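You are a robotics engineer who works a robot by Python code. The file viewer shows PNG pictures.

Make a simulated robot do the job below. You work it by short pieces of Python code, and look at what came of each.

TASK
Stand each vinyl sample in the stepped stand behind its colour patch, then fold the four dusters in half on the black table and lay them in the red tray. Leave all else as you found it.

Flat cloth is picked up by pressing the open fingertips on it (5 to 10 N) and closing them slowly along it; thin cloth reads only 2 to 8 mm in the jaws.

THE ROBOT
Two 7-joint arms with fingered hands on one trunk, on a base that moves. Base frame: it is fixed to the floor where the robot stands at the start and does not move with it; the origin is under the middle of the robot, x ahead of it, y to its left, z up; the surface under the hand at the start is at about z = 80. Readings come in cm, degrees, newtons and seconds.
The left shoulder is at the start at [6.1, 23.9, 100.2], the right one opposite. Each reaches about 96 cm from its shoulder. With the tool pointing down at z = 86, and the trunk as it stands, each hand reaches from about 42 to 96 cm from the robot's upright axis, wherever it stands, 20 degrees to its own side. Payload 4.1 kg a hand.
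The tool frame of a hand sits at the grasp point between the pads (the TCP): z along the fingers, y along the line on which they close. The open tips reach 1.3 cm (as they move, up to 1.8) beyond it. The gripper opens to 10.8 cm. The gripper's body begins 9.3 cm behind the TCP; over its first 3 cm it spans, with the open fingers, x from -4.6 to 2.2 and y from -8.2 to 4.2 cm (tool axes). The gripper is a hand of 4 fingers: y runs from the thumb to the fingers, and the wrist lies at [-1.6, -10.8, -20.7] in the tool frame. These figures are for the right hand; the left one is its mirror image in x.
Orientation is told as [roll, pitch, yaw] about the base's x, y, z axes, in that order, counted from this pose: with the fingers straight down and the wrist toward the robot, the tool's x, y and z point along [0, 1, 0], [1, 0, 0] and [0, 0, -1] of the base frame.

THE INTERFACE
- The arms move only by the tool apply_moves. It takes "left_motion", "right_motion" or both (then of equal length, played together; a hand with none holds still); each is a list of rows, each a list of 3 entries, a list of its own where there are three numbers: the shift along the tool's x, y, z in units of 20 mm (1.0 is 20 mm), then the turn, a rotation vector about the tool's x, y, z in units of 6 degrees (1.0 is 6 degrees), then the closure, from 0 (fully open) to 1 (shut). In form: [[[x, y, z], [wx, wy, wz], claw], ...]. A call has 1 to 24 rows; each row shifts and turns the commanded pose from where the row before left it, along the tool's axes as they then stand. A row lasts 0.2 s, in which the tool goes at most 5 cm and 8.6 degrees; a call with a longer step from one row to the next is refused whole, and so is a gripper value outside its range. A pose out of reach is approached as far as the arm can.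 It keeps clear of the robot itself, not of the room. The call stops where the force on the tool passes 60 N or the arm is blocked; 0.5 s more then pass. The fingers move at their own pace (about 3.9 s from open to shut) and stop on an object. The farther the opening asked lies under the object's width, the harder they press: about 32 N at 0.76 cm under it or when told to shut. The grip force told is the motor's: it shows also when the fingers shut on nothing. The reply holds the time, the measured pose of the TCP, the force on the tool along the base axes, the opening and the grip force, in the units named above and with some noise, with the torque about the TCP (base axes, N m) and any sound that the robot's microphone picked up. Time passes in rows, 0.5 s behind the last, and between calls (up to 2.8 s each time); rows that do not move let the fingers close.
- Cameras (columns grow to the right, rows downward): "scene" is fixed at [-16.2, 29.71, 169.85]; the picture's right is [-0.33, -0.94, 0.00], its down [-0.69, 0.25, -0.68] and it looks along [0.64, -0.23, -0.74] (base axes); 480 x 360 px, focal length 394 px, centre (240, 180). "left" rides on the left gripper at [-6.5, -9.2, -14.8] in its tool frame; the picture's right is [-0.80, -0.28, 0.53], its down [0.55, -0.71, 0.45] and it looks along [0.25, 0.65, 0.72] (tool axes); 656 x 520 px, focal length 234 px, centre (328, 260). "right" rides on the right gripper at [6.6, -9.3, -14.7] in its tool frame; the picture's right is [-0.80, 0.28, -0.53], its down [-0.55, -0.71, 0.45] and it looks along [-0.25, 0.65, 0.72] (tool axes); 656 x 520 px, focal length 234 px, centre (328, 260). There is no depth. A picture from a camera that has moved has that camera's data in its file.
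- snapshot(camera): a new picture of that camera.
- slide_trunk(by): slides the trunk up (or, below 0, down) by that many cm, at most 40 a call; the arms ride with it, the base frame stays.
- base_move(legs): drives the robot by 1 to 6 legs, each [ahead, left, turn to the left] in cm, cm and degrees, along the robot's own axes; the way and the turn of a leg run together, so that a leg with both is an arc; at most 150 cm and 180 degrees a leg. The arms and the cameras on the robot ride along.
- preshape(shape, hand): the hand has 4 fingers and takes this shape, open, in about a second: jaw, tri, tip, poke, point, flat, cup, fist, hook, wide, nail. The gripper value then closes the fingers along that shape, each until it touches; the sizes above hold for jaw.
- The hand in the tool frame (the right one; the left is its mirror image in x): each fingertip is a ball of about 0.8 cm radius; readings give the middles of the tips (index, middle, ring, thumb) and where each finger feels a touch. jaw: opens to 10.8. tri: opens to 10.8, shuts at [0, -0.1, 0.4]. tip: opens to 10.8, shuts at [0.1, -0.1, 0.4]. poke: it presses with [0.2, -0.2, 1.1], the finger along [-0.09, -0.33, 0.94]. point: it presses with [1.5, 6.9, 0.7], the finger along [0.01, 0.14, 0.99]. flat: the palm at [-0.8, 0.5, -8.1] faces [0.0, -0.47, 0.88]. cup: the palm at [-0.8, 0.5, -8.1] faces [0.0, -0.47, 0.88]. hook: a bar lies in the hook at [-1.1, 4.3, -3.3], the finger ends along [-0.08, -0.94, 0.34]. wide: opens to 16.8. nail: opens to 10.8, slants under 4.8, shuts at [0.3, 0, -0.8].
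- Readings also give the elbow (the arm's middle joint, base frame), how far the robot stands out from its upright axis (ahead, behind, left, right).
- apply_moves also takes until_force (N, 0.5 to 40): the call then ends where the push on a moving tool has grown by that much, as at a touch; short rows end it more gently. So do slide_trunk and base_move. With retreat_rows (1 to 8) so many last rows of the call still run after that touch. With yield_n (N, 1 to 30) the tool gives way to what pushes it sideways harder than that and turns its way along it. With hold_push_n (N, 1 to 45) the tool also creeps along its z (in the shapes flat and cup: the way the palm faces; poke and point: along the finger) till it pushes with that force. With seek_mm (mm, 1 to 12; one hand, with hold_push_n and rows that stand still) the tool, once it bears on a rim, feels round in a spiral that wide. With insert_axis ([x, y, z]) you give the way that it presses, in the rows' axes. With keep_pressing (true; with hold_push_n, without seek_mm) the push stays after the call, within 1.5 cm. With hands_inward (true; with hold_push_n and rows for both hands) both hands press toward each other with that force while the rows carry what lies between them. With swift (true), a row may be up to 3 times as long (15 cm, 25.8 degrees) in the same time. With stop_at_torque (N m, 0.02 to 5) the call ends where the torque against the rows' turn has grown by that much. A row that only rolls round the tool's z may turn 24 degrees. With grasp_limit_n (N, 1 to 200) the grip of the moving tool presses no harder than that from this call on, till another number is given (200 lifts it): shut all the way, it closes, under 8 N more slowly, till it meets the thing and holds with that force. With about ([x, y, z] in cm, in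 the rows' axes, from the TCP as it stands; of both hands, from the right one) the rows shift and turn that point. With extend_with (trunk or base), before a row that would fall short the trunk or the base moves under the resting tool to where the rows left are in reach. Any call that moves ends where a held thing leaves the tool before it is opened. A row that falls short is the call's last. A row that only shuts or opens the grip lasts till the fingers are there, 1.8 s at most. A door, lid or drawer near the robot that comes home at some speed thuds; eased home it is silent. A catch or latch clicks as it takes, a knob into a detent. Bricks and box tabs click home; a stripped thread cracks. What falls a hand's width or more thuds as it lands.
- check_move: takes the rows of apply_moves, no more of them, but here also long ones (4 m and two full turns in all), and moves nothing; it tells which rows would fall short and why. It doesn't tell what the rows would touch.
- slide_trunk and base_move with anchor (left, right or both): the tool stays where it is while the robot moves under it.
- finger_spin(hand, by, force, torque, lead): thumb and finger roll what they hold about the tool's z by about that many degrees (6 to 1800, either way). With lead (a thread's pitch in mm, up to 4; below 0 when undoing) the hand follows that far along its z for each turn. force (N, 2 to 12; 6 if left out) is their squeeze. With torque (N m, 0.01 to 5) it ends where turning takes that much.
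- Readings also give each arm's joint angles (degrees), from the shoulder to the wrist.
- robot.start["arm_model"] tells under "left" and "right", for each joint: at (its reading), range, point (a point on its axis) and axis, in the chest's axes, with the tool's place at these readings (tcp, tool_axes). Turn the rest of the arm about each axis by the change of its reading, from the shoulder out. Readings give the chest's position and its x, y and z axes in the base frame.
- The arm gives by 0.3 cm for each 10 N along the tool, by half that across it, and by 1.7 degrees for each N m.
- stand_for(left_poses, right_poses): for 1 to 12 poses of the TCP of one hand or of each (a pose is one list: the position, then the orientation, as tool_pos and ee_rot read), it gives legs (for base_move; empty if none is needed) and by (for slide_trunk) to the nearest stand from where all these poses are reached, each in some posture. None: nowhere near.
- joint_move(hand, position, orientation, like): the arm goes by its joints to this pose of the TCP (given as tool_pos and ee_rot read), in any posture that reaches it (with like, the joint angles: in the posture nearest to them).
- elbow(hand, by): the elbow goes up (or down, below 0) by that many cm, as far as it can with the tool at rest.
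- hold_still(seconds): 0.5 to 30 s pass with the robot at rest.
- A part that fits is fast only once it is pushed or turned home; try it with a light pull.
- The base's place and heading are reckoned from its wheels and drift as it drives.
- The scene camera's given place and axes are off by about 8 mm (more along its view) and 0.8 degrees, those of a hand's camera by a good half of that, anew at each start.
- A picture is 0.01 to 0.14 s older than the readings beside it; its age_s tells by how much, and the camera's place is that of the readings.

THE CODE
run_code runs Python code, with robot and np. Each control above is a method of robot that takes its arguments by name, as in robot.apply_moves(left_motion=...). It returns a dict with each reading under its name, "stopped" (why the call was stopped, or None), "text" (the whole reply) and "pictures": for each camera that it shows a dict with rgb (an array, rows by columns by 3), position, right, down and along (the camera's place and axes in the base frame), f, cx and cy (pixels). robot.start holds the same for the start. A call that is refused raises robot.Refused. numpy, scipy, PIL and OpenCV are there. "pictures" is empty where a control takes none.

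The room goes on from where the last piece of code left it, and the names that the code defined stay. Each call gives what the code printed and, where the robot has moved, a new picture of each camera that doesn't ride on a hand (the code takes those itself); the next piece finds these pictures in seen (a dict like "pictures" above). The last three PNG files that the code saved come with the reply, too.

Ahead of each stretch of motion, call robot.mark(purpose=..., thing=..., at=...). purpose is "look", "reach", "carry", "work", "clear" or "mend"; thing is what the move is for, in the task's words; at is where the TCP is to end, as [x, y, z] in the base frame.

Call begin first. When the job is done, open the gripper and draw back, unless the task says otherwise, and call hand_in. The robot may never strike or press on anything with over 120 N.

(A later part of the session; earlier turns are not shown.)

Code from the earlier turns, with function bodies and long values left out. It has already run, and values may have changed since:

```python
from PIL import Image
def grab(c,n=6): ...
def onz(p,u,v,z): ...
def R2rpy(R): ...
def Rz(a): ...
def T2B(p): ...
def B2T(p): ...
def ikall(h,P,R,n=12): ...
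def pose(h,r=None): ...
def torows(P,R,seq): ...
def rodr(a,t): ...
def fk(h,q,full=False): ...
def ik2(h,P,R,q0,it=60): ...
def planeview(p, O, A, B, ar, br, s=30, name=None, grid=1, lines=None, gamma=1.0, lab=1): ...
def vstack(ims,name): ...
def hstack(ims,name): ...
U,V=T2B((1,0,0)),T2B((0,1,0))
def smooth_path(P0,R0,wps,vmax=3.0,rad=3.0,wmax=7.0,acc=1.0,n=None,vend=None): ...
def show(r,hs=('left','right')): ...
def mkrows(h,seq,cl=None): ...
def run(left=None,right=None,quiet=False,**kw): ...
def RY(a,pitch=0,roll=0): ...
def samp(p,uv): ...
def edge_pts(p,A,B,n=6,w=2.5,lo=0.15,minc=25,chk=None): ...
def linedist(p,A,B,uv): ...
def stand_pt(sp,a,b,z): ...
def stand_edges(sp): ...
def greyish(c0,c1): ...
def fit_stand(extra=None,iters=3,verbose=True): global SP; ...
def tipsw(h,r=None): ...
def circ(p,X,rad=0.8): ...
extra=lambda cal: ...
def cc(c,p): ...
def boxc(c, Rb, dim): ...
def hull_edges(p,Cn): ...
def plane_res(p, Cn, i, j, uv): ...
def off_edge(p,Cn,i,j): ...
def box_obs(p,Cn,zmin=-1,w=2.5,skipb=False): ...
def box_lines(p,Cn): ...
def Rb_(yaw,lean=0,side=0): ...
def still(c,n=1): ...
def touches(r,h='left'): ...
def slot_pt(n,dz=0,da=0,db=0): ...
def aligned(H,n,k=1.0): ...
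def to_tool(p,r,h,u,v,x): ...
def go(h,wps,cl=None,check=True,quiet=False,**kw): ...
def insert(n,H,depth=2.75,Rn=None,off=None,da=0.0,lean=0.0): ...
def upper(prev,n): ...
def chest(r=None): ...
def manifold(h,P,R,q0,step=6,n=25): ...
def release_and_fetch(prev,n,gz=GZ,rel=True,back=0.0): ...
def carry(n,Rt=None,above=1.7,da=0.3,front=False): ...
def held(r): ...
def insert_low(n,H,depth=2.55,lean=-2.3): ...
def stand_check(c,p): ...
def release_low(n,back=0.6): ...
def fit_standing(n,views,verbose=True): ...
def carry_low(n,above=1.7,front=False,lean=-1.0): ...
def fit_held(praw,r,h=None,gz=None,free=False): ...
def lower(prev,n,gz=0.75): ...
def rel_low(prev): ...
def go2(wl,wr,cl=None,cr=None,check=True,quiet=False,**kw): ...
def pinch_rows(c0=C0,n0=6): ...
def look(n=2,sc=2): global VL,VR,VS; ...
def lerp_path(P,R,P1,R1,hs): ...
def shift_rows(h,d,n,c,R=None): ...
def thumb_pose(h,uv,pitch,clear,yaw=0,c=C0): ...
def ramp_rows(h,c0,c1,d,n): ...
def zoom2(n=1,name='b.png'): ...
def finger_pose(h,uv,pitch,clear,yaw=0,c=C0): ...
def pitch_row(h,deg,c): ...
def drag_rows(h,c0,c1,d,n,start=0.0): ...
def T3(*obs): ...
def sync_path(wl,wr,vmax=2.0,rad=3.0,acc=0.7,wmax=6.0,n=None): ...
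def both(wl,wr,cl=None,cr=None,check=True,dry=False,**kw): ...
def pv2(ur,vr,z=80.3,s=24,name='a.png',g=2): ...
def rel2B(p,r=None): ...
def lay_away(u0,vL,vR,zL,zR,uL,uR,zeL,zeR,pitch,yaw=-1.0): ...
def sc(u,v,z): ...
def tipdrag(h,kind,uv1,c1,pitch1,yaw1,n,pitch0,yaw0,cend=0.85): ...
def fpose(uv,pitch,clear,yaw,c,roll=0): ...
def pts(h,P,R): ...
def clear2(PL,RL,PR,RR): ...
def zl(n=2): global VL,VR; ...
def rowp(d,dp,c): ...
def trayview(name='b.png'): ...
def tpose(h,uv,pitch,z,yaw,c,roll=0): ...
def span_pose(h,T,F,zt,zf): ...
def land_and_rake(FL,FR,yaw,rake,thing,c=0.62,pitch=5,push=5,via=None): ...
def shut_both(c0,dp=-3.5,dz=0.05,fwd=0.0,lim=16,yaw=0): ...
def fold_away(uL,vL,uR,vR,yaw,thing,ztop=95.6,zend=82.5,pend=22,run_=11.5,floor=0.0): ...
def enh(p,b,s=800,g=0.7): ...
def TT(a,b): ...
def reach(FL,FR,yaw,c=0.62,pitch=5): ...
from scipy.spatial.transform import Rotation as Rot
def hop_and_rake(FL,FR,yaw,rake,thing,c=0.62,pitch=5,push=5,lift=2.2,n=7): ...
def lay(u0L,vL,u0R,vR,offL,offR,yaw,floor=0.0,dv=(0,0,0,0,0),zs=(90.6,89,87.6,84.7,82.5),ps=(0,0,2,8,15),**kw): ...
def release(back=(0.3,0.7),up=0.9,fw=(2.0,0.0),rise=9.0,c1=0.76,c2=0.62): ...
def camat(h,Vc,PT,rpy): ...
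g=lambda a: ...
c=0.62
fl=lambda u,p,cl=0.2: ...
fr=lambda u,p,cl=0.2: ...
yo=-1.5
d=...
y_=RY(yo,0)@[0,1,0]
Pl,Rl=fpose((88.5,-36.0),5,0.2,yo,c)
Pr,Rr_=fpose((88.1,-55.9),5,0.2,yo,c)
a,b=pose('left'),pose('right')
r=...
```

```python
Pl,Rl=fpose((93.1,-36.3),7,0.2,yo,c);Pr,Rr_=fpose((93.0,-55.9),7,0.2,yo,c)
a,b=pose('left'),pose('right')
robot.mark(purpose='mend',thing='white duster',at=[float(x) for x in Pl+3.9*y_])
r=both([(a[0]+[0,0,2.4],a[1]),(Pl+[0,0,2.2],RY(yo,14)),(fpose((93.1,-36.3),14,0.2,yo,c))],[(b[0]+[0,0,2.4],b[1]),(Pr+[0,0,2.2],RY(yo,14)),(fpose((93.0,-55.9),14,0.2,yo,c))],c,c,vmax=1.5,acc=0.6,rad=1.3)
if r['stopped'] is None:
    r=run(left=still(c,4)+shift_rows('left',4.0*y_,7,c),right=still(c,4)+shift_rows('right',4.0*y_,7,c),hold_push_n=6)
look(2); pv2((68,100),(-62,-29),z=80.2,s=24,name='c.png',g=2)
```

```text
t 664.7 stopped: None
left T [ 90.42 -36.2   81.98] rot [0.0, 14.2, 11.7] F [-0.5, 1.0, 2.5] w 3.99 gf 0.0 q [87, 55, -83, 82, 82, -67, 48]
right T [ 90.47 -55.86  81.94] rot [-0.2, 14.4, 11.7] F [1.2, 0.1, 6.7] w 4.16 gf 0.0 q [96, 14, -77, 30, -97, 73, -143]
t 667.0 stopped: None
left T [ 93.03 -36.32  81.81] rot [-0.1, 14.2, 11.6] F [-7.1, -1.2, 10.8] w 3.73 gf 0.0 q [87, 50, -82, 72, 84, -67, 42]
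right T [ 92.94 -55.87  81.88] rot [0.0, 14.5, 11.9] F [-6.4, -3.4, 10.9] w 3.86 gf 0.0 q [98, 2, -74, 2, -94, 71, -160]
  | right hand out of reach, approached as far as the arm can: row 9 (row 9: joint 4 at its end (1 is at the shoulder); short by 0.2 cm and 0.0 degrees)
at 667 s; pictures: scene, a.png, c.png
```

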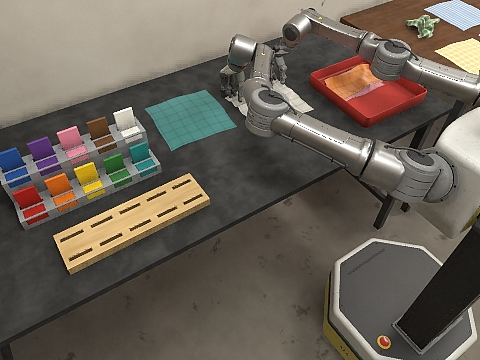

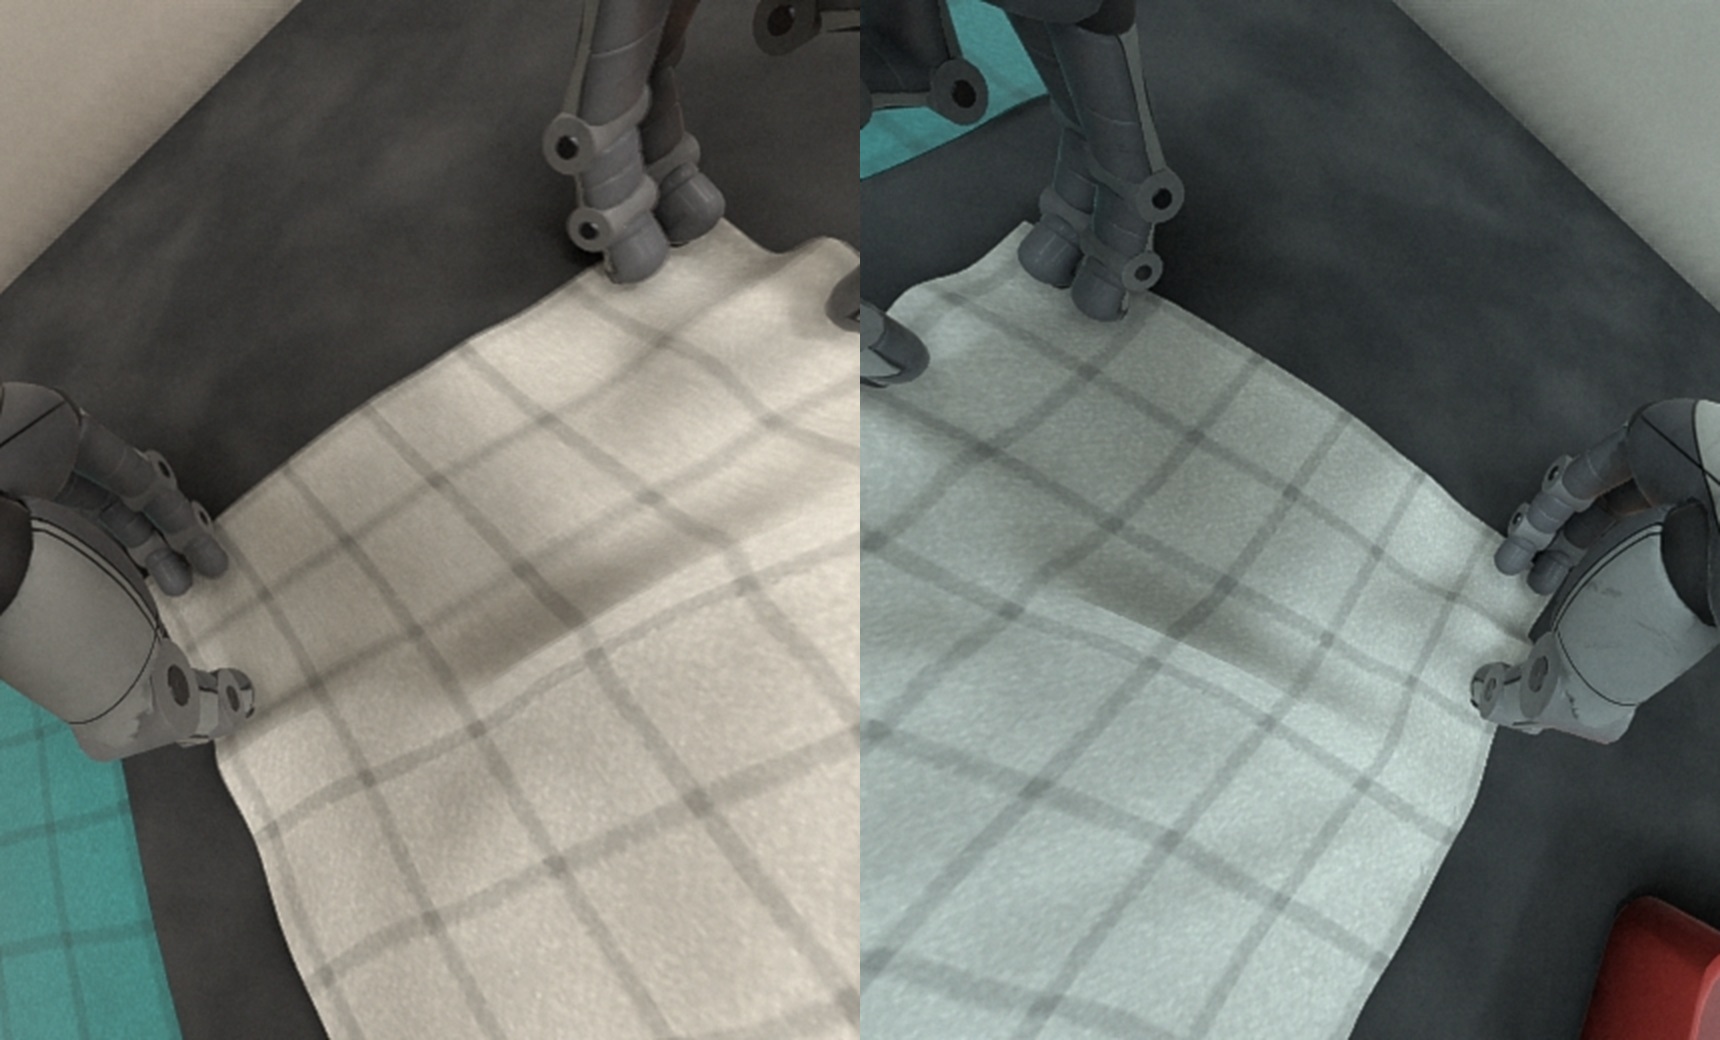

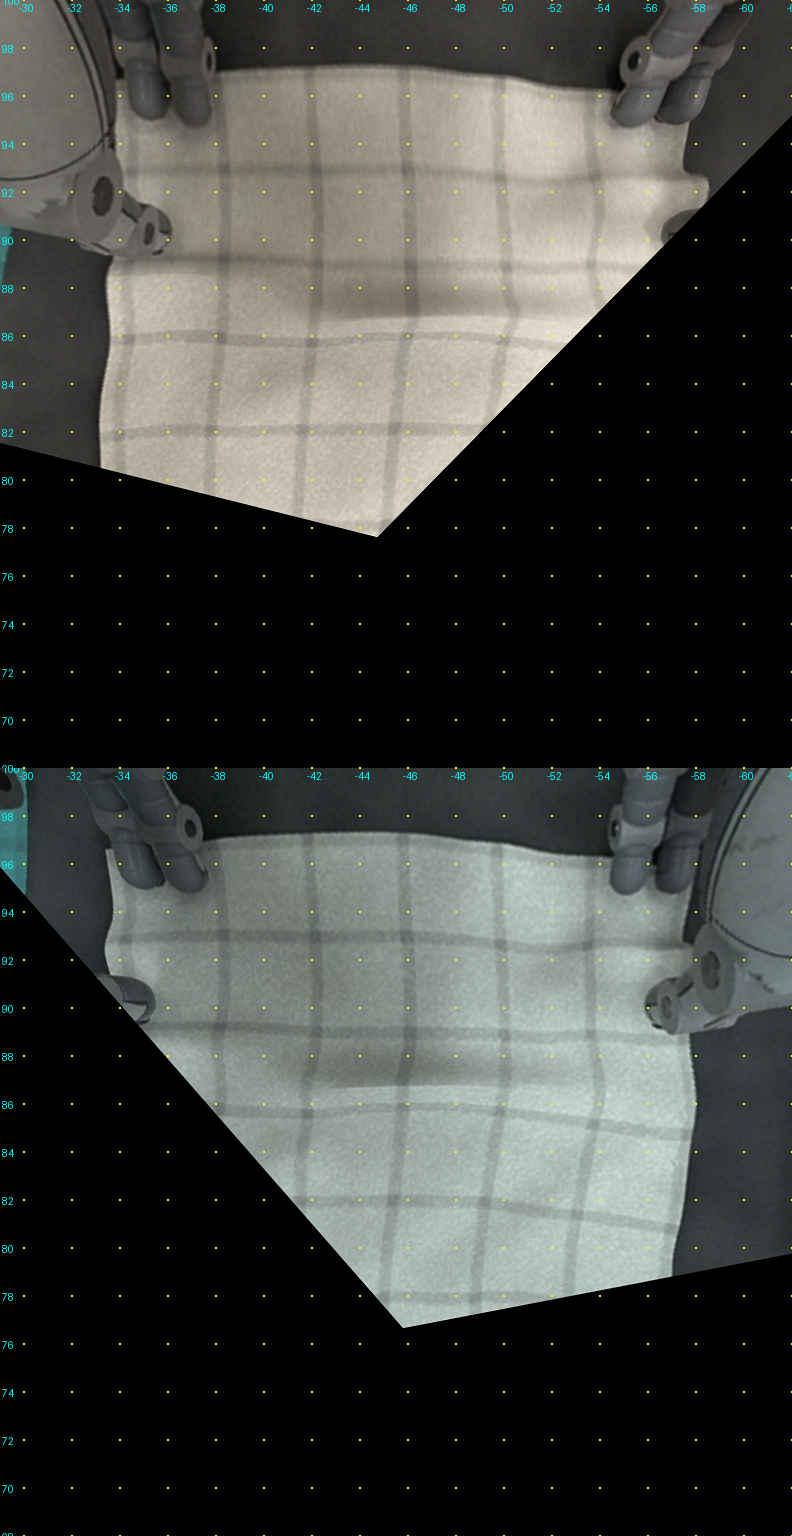

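```python
Pl,Rl=fpose((89.7,-36.0),5,0.2,yo,c);Pr,Rr_=fpose((89.3,-55.8),5,0.2,yo,c)
a,b=pose('left'),pose('right')
robot.mark(purpose='reach',thing='white duster',at=[float(x) for x in Pl])
r=both([(a[0]+[0,0,2.0]-1.0*U,RY(yo,10)),(Pl+[0,0,2.0],Rl),(Pl,Rl)],[(b[0]+[0,0,2.0]-1.0*U,RY(yo,10)),(Pr+[0,0,2.0],Rr_),(Pr,Rr_)],c,c,vmax=1.4,acc=0.5,rad=1.3)
if r['stopped'] is None and max(abs(r['left_wrist_force'][2]),abs(r['right_wrist_force'][2]))<12:
    d=-3.4*y_
    robot.mark(purpose='work',thing='white duster',at=[float(x) for x in Pl+d])
    r=run(left=still(c,4)+shift_rows('left',d,8,c),right=still(c,4)+shift_rows('right',d,8,c),hold_push_n=5.5)
    print(r['left_fingertips'],r['right_fingertips'])
look(2); zoom2(2); pv2((68,98),(-62,-29),z=80.2,s=24,name='c.png',g=2)
```

```text
t 669.5 stopped: None
left T [ 87.17 -35.97  81.52] rot [0.2, 4.7, 12.1] F [0.0, 1.3, 7.0] w 4.26 gf 0.1 q [84, 63, -84, 100, 67, -61, 63]
right T [ 86.68 -55.79  81.53] rot [-0.3, 4.5, 11.4] F [0.7, 0.9, 8.1] w 4.36 gf 0.1 q [95, 24, -78, 59, -110, 71, -121]
t 672.4 stopped: None
left T [ 83.85 -35.9   81.54] rot [0.1, 4.6, 12.1] F [2.6, 1.0, 6.1] w 3.99 gf 0.0 q [82, 67, -83, 108, 64, -63, 67]
right T [ 83.38 -55.74  81.59] rot [-0.3, 4.6, 11.2] F [2.6, 1.7, 3.2] w 4.26 gf 0.1 q [95, 27, -79, 68, -110, 74, -114]
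[[-0.96, 2.61, 0.4], [1.01, 2.84, 0.37], [2.65, -0.75, -6.02], [0.21, -2.8, 0.31]] [[0.9, 3.15, 0.41], [-0.87, 2.86, 0.36], [-2.72, -0.71, -6.0], [-0.19, -2.89, 0.27]]
at 673 s; pictures: scene, a.png, b.png, c.png
```

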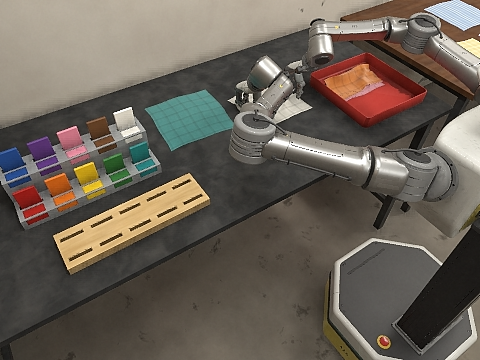

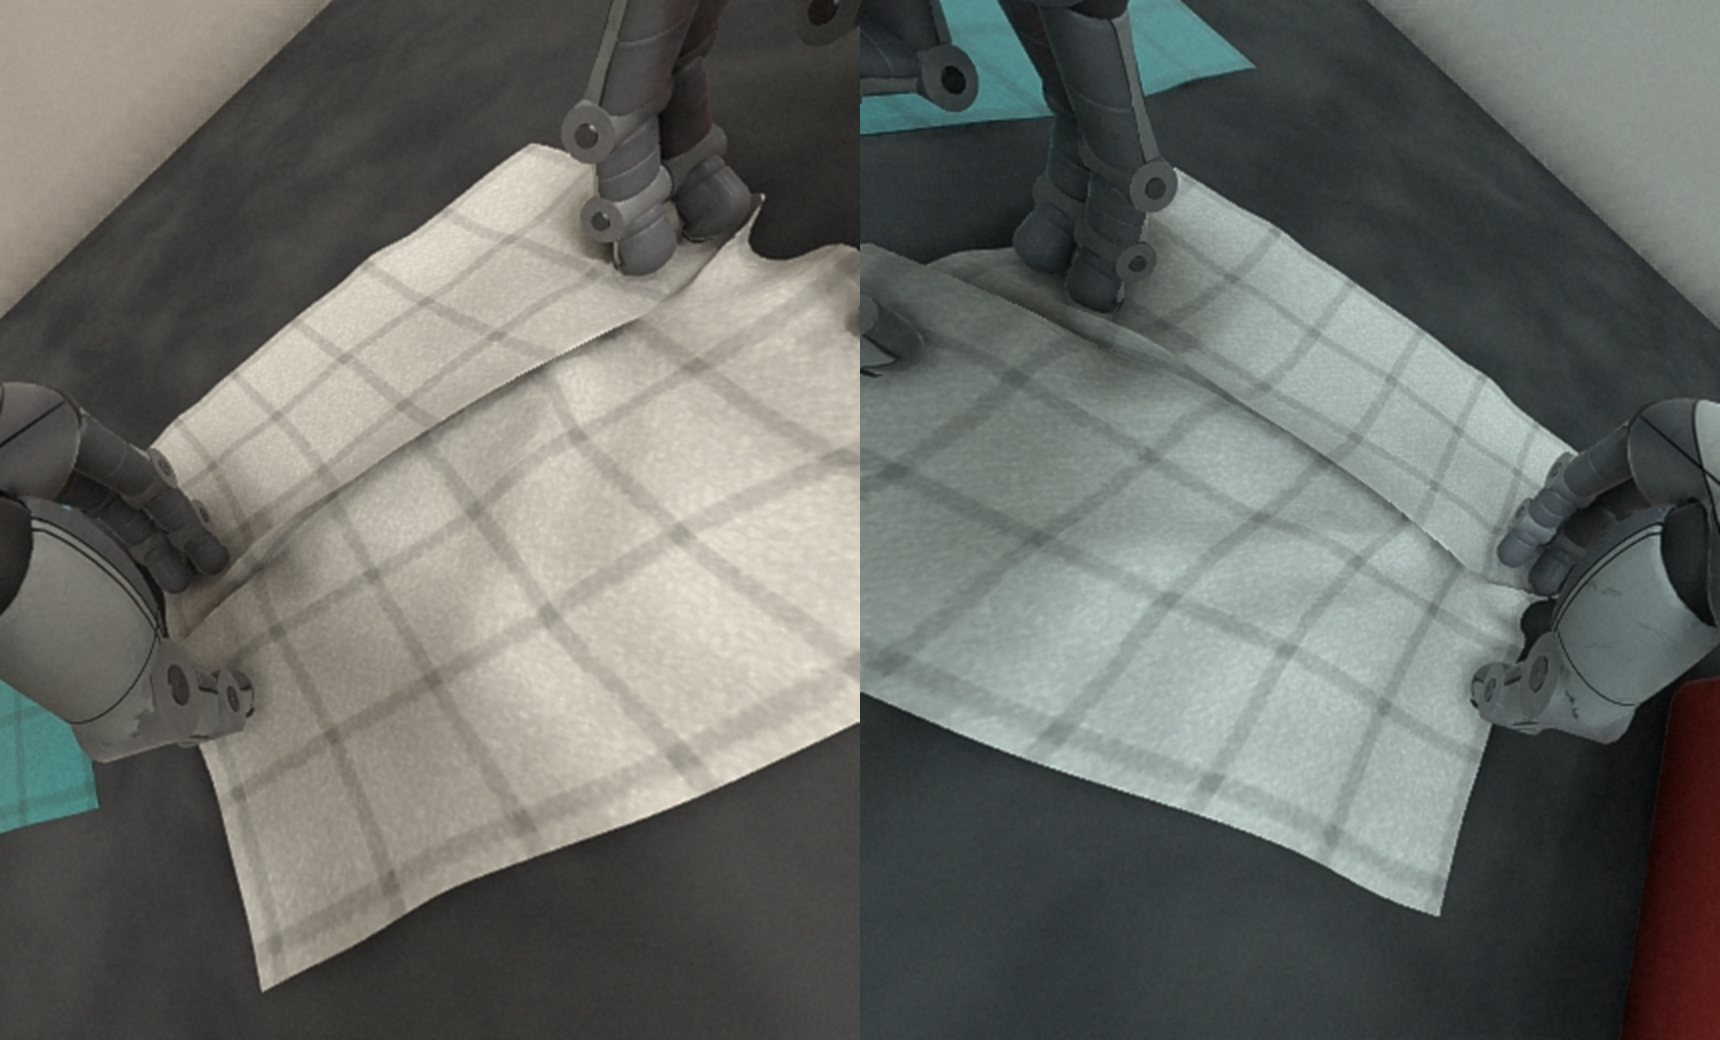

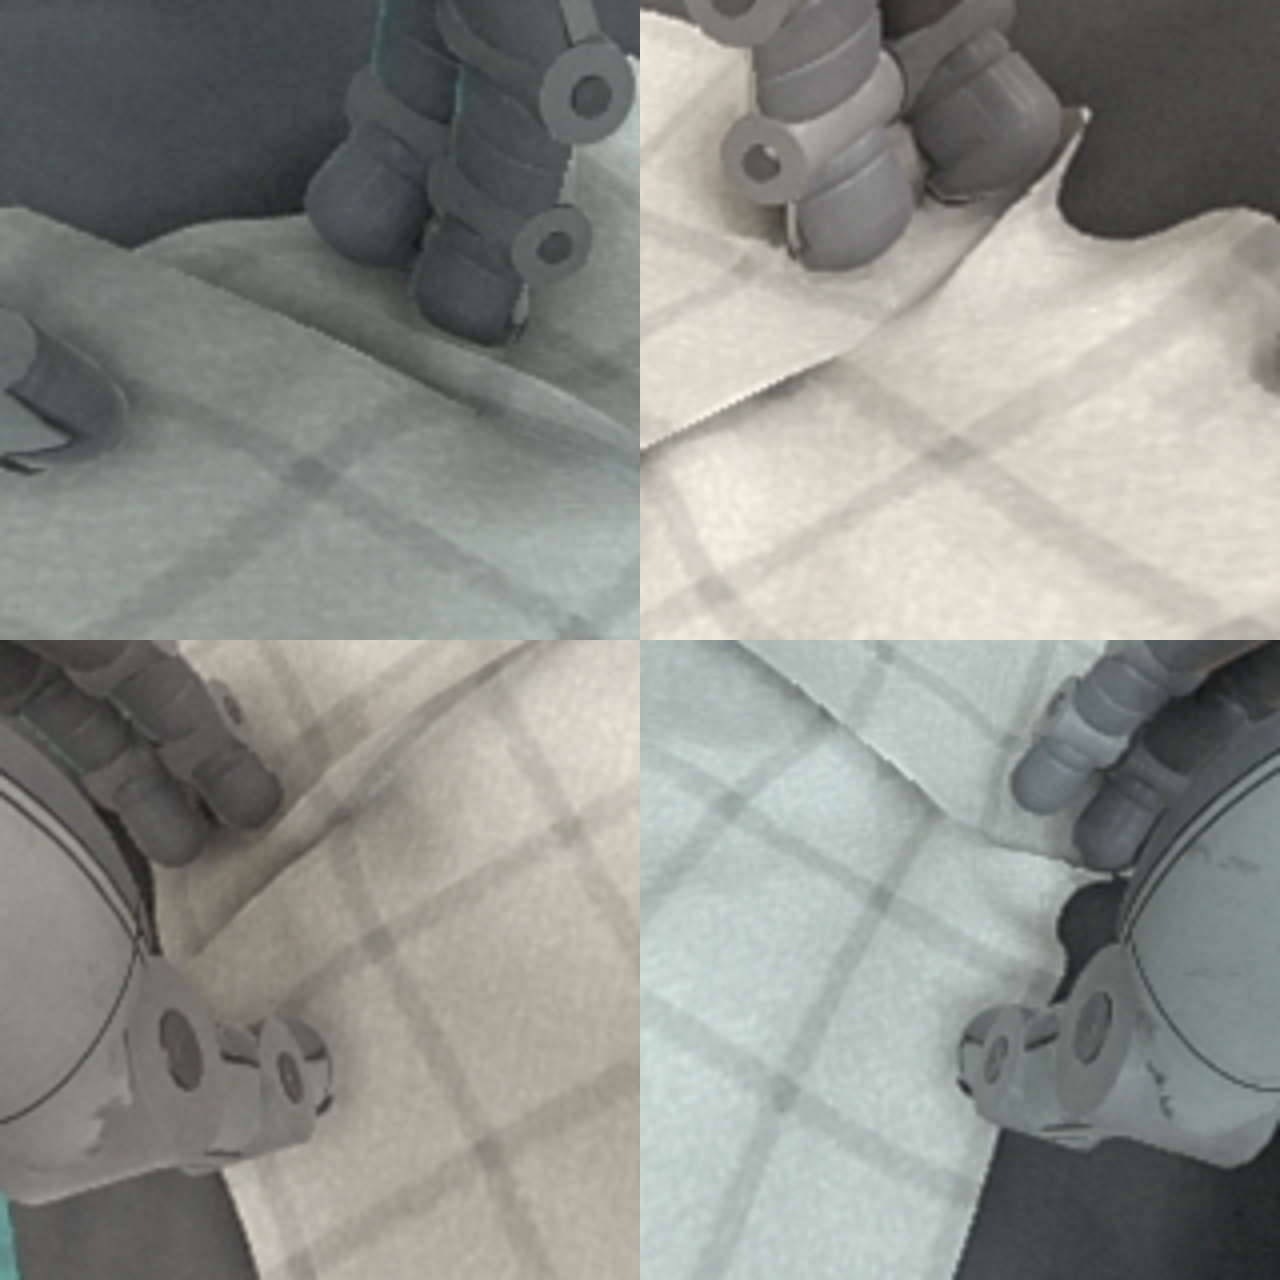

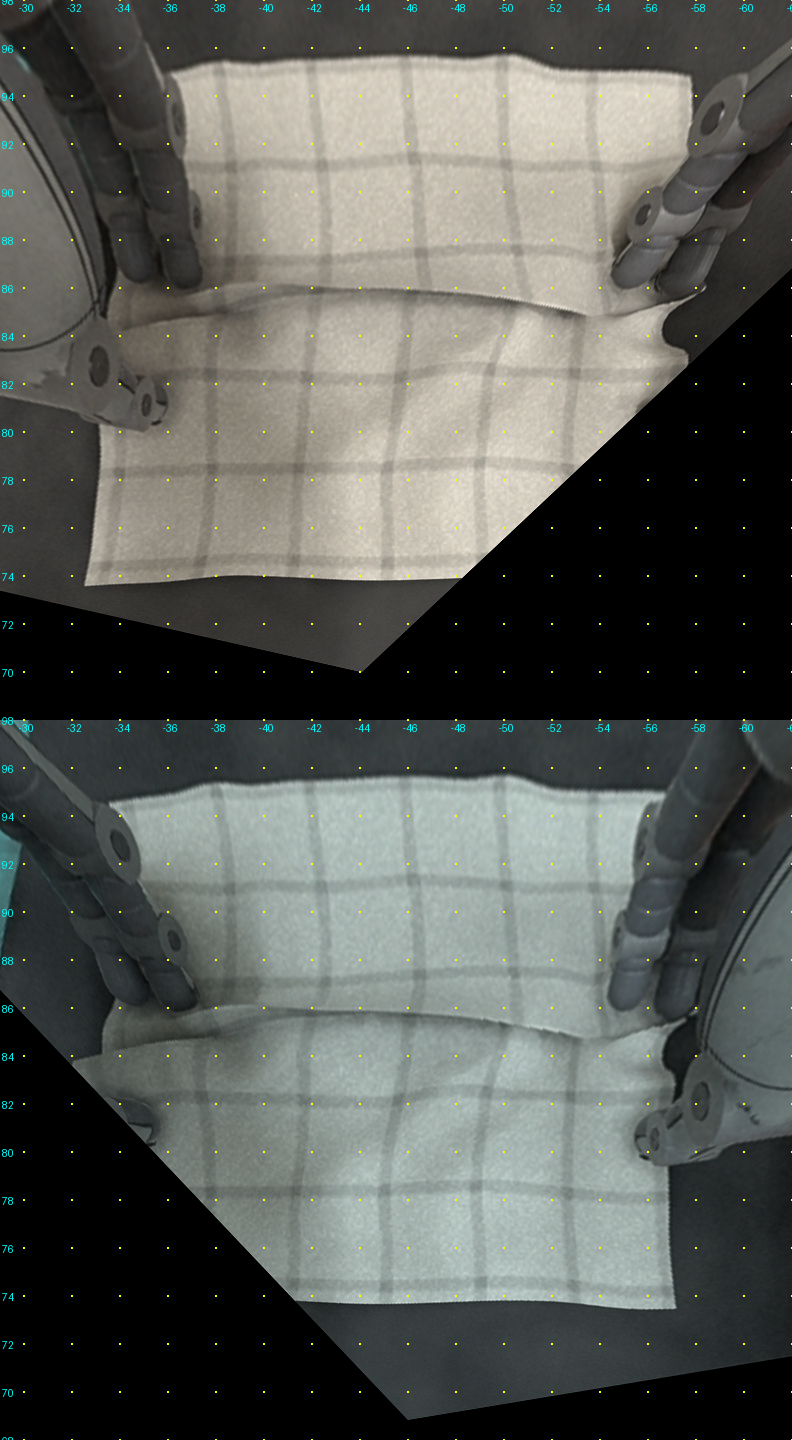

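```python
def shut2(c0,fw,dp=-3.5,dz=(0.05,0.05),lim=16,yaw=0):
    out={}
    for h,fwd,z in zip(('left','right'),fw,dz):
        R=pose(h)[1]; ax=np.array([1.0,0,0]); y=RY(yaw,0)@[0,1,0]
        cs=list(np.minimum(1,c0+0.05*np.arange(1,int(np.ceil((1-c0)/0.05))+1)))
        rows=[[list(map(float,R.T@np.array([0,0,z])/2)),list(map(float,ax*dp/6)),float(c0)]]
        R2=R@Rot.from_rotvec(np.radians(ax*dp)).as_matrix()
        rows+=[[list(map(float,R2.T@(y*fwd/len(cs))/2)),[0,0,0],float(c)] for c in cs]+still(1.0,3)
        out[h]=rows
    r=run(left=out['left'],right=out['right'],grasp_limit_n=lim)
    print(r['left_fingertips'],r['right_fingertips']); return r
r=shut2(0.62,(0.0,1.7),yaw=yo)
look(2); zoom2(2)
```

```text
t 675.4 stopped: None
left T [ 83.75 -35.87  81.41] rot [0.1, 1.7, 12.0] F [0.4, -0.7, 4.2] w 0.89 gf 16.0 q [81, 68, -83, 110, 60, -62, 70]
right T [ 84.92 -55.77  81.38] rot [-0.4, 1.7, 11.5] F [-0.6, 0.3, 0.7] w 0.59 gf 16.0 q [95, 26, -80, 67, -113, 72, -114]
  | left_mean force: [0.51, -0.66, 3.78]
  | right_mean force: [-0.56, 0.24, 0.42]
[[-0.86, 1.11, 0.39], [1.02, 1.11, 0.42], [2.73, -0.47, -7.11], [-0.25, -0.4, -0.03]] [[0.92, 0.9, 0.47], [-1.0, 0.46, -0.01], [-2.7, -0.49, -7.05], [0.33, 0.13, -0.11]]
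at 675 s; pictures: scene, a.png, b.png
```

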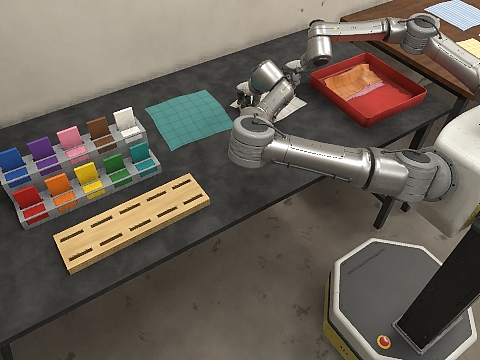

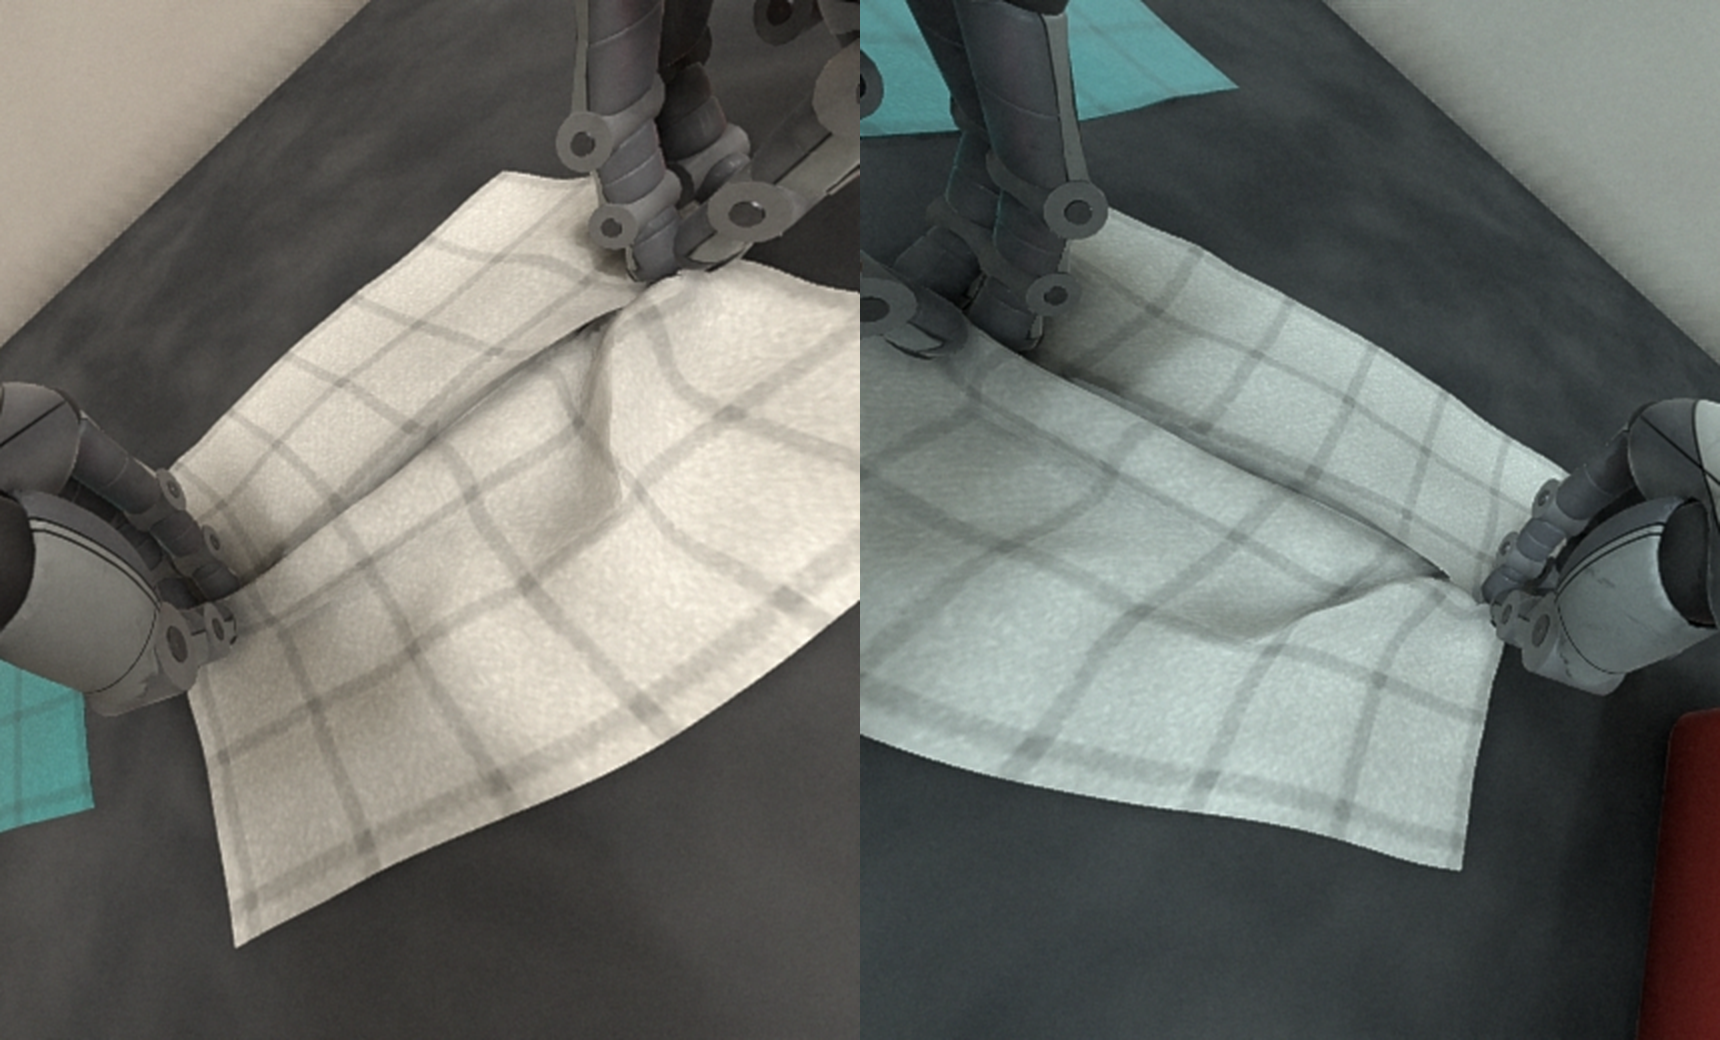

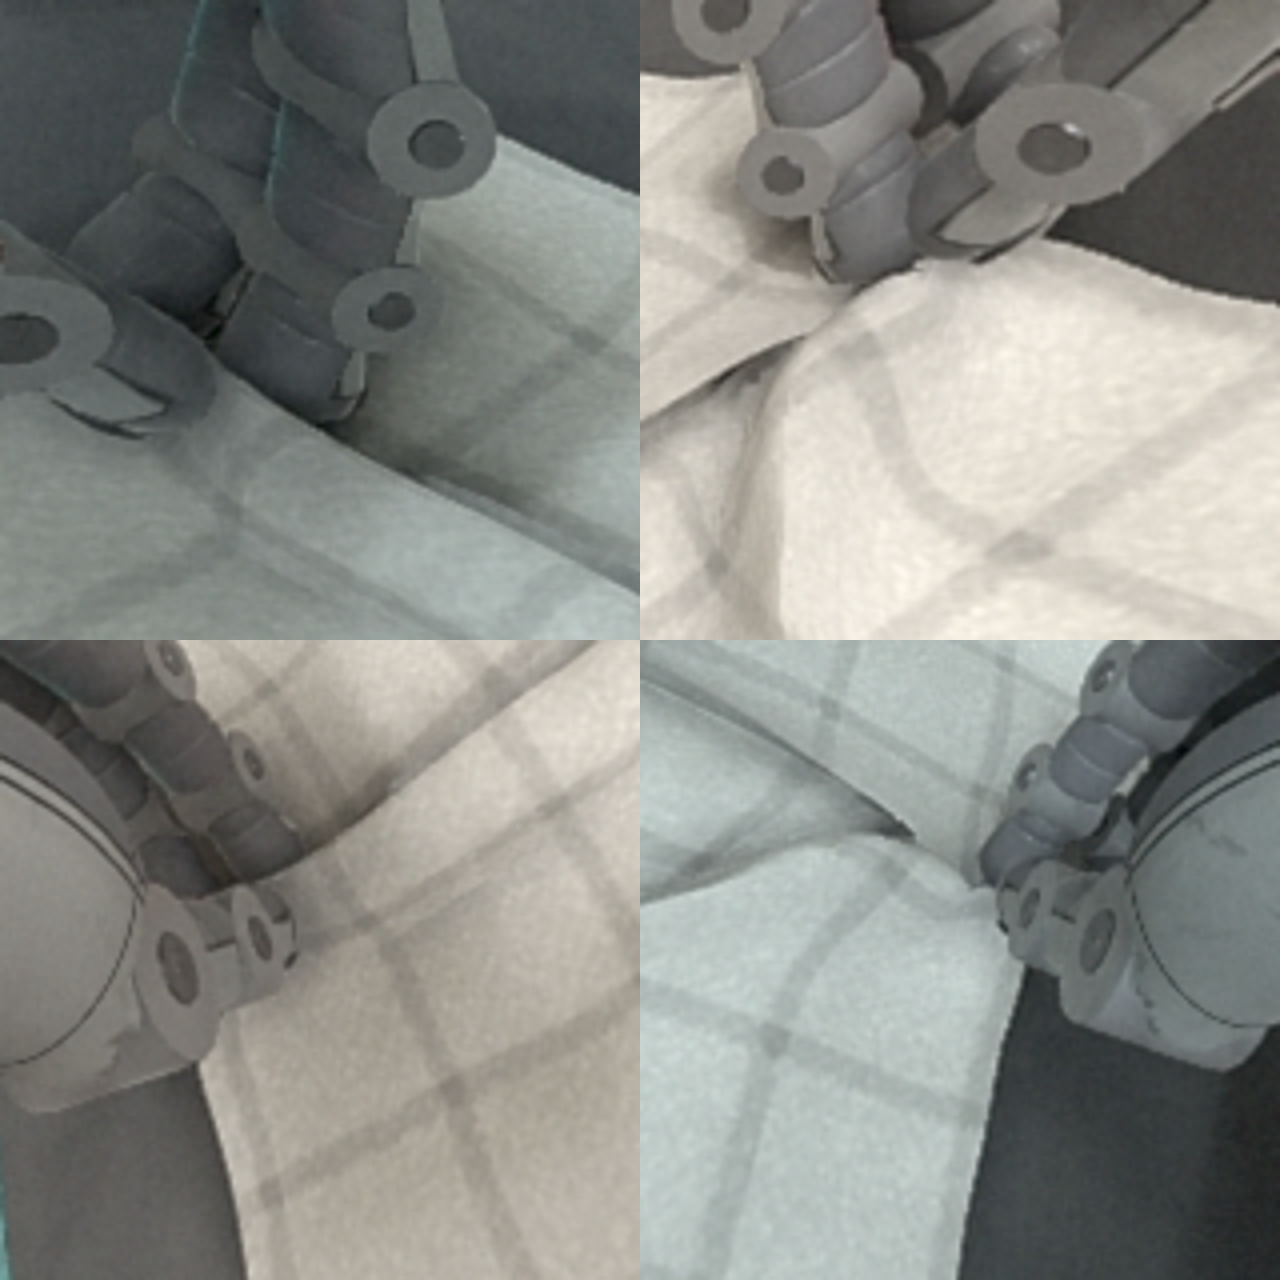

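```python
robot.mark(purpose='work',thing='white duster',at=[float(x) for x in T2B([76,-35.9,95.5])])
r=both([(T2B([83.9,-36.0,93.5]),RY(yo,0)),(T2B([76,-36.0,95.3]),RY(yo,0))],[(T2B([84.4,-55.6,93.5]),RY(yo,0)),(T2B([75.6,-55.6,95.3]),RY(yo,0))],1.0,1.0,vmax=1.6,acc=0.3,rad=3.5)
look(2)
```

```text
t 677.0 stopped: stopped in row 6 (right hand): the held thing left the tool; the commanded pose is now the measured one
left T [ 83.77 -35.94  85.83] rot [0.2, 1.2, 12.0] F [0.2, -0.7, -1.0] w 0.69 gf 16.4 q [84, 69, -81, 110, 64, -64, 68]
right T [ 84.73 -55.68  85.99] rot [0.1, 0.8, 11.5] F [0.1, -1.2, -2.0] w 0.0 gf 9.2 q [99, 28, -78, 68, -111, 74, -115]
  | stopped in row 6 (right hand): the held thing left the tool; the commanded pose is now the measured one
at 677 s; pictures: scene, a.png
```

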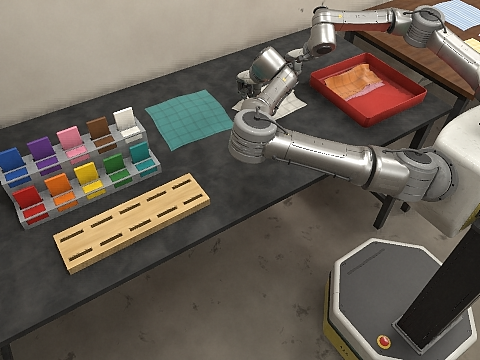

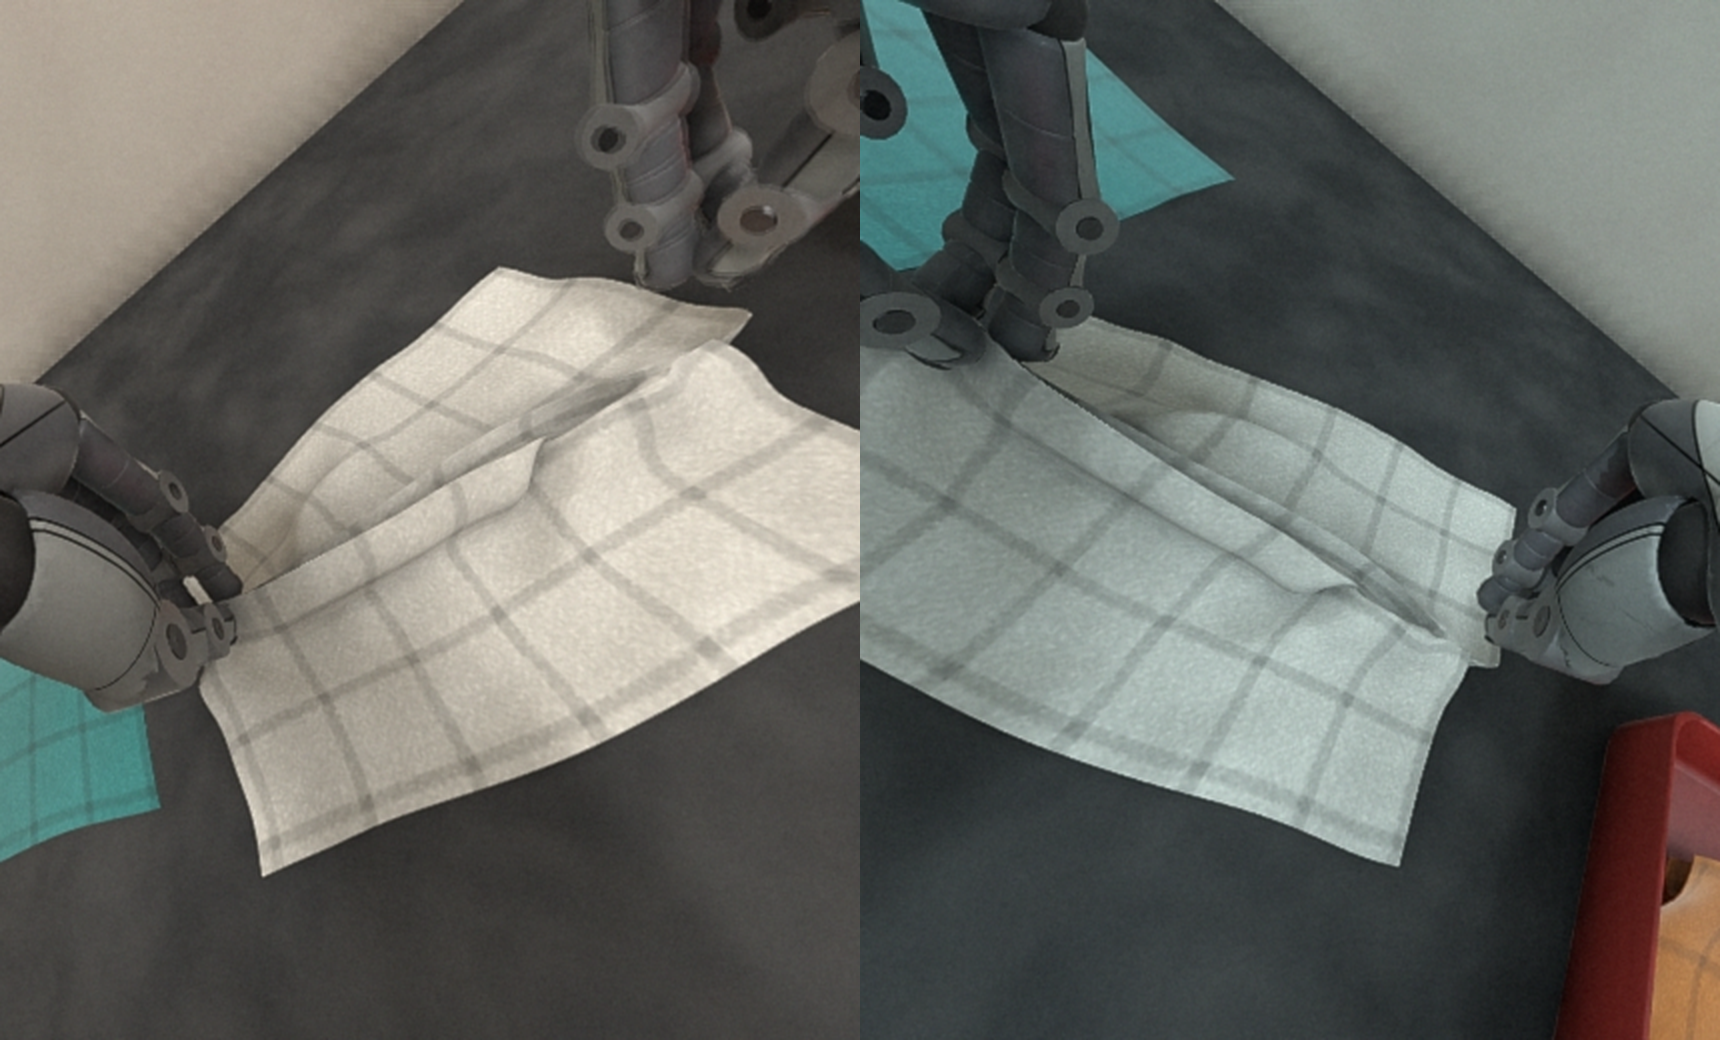

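```python
look(3); pv2((72,98),(-62,-29),z=82,s=26,name='c.png',g=2)
A=grab('left',6);B=grab('right',6)
hstack([g(A['rgb']).crop((456,120,656,280)).resize((900,720),Image.BICUBIC),g(B['rgb']).crop((180,230,380,390)).resize((900,720),Image.BICUBIC)],'b.png')
print('crest1 end',TT((728,343),(1468,661)),'crest2 end',TT((752,314),(1499,668)))
print('crest1 st5',TT((643,395),(1403,628)),'crest1 kink',TT((545,438),(1358,587)),'crest1 st3',TT((455,486),(1245,521)))
print('FR',B2T(onz(VL,226+499/2,267/2,80.2)).round(1),'NR',B2T(onz(VR,(1398-860)/2,867/2,80.2)).round(1),'NL',B2T(onz(VL,226+263/2,877/2,80.2)).round(1))
```

```text
crest1 end (array([ 83.76, -55.88,  81.83]), [array([0.1, 0.1]), array([ 0. , -0.1])]) crest2 end (array([ 84.72, -57.99,  80.7 ]), [array([0.5, 0.3]), array([ 0.1, -0.4])])
crest1 st5 (array([ 83.09, -52.19,  83.29]), [array([0.5, 0.3]), array([ 0.2, -0.4])]) crest1 kink (array([ 84.34, -49.88,  81.98]), [array([0.7, 0.5]), array([ 0.3, -0.6])]) crest1 st3 (array([ 82.58, -45.48,  86.03]), [array([0.3, 0.3]), array([ 0.2, -0.3])])
FR [ 94.9 -56.   80.2] NR [ 75.9 -56.7  80.2] NL [ 76.3 -31.9  80.2]
at 677 s; pictures: a.png, c.png, b.png
```

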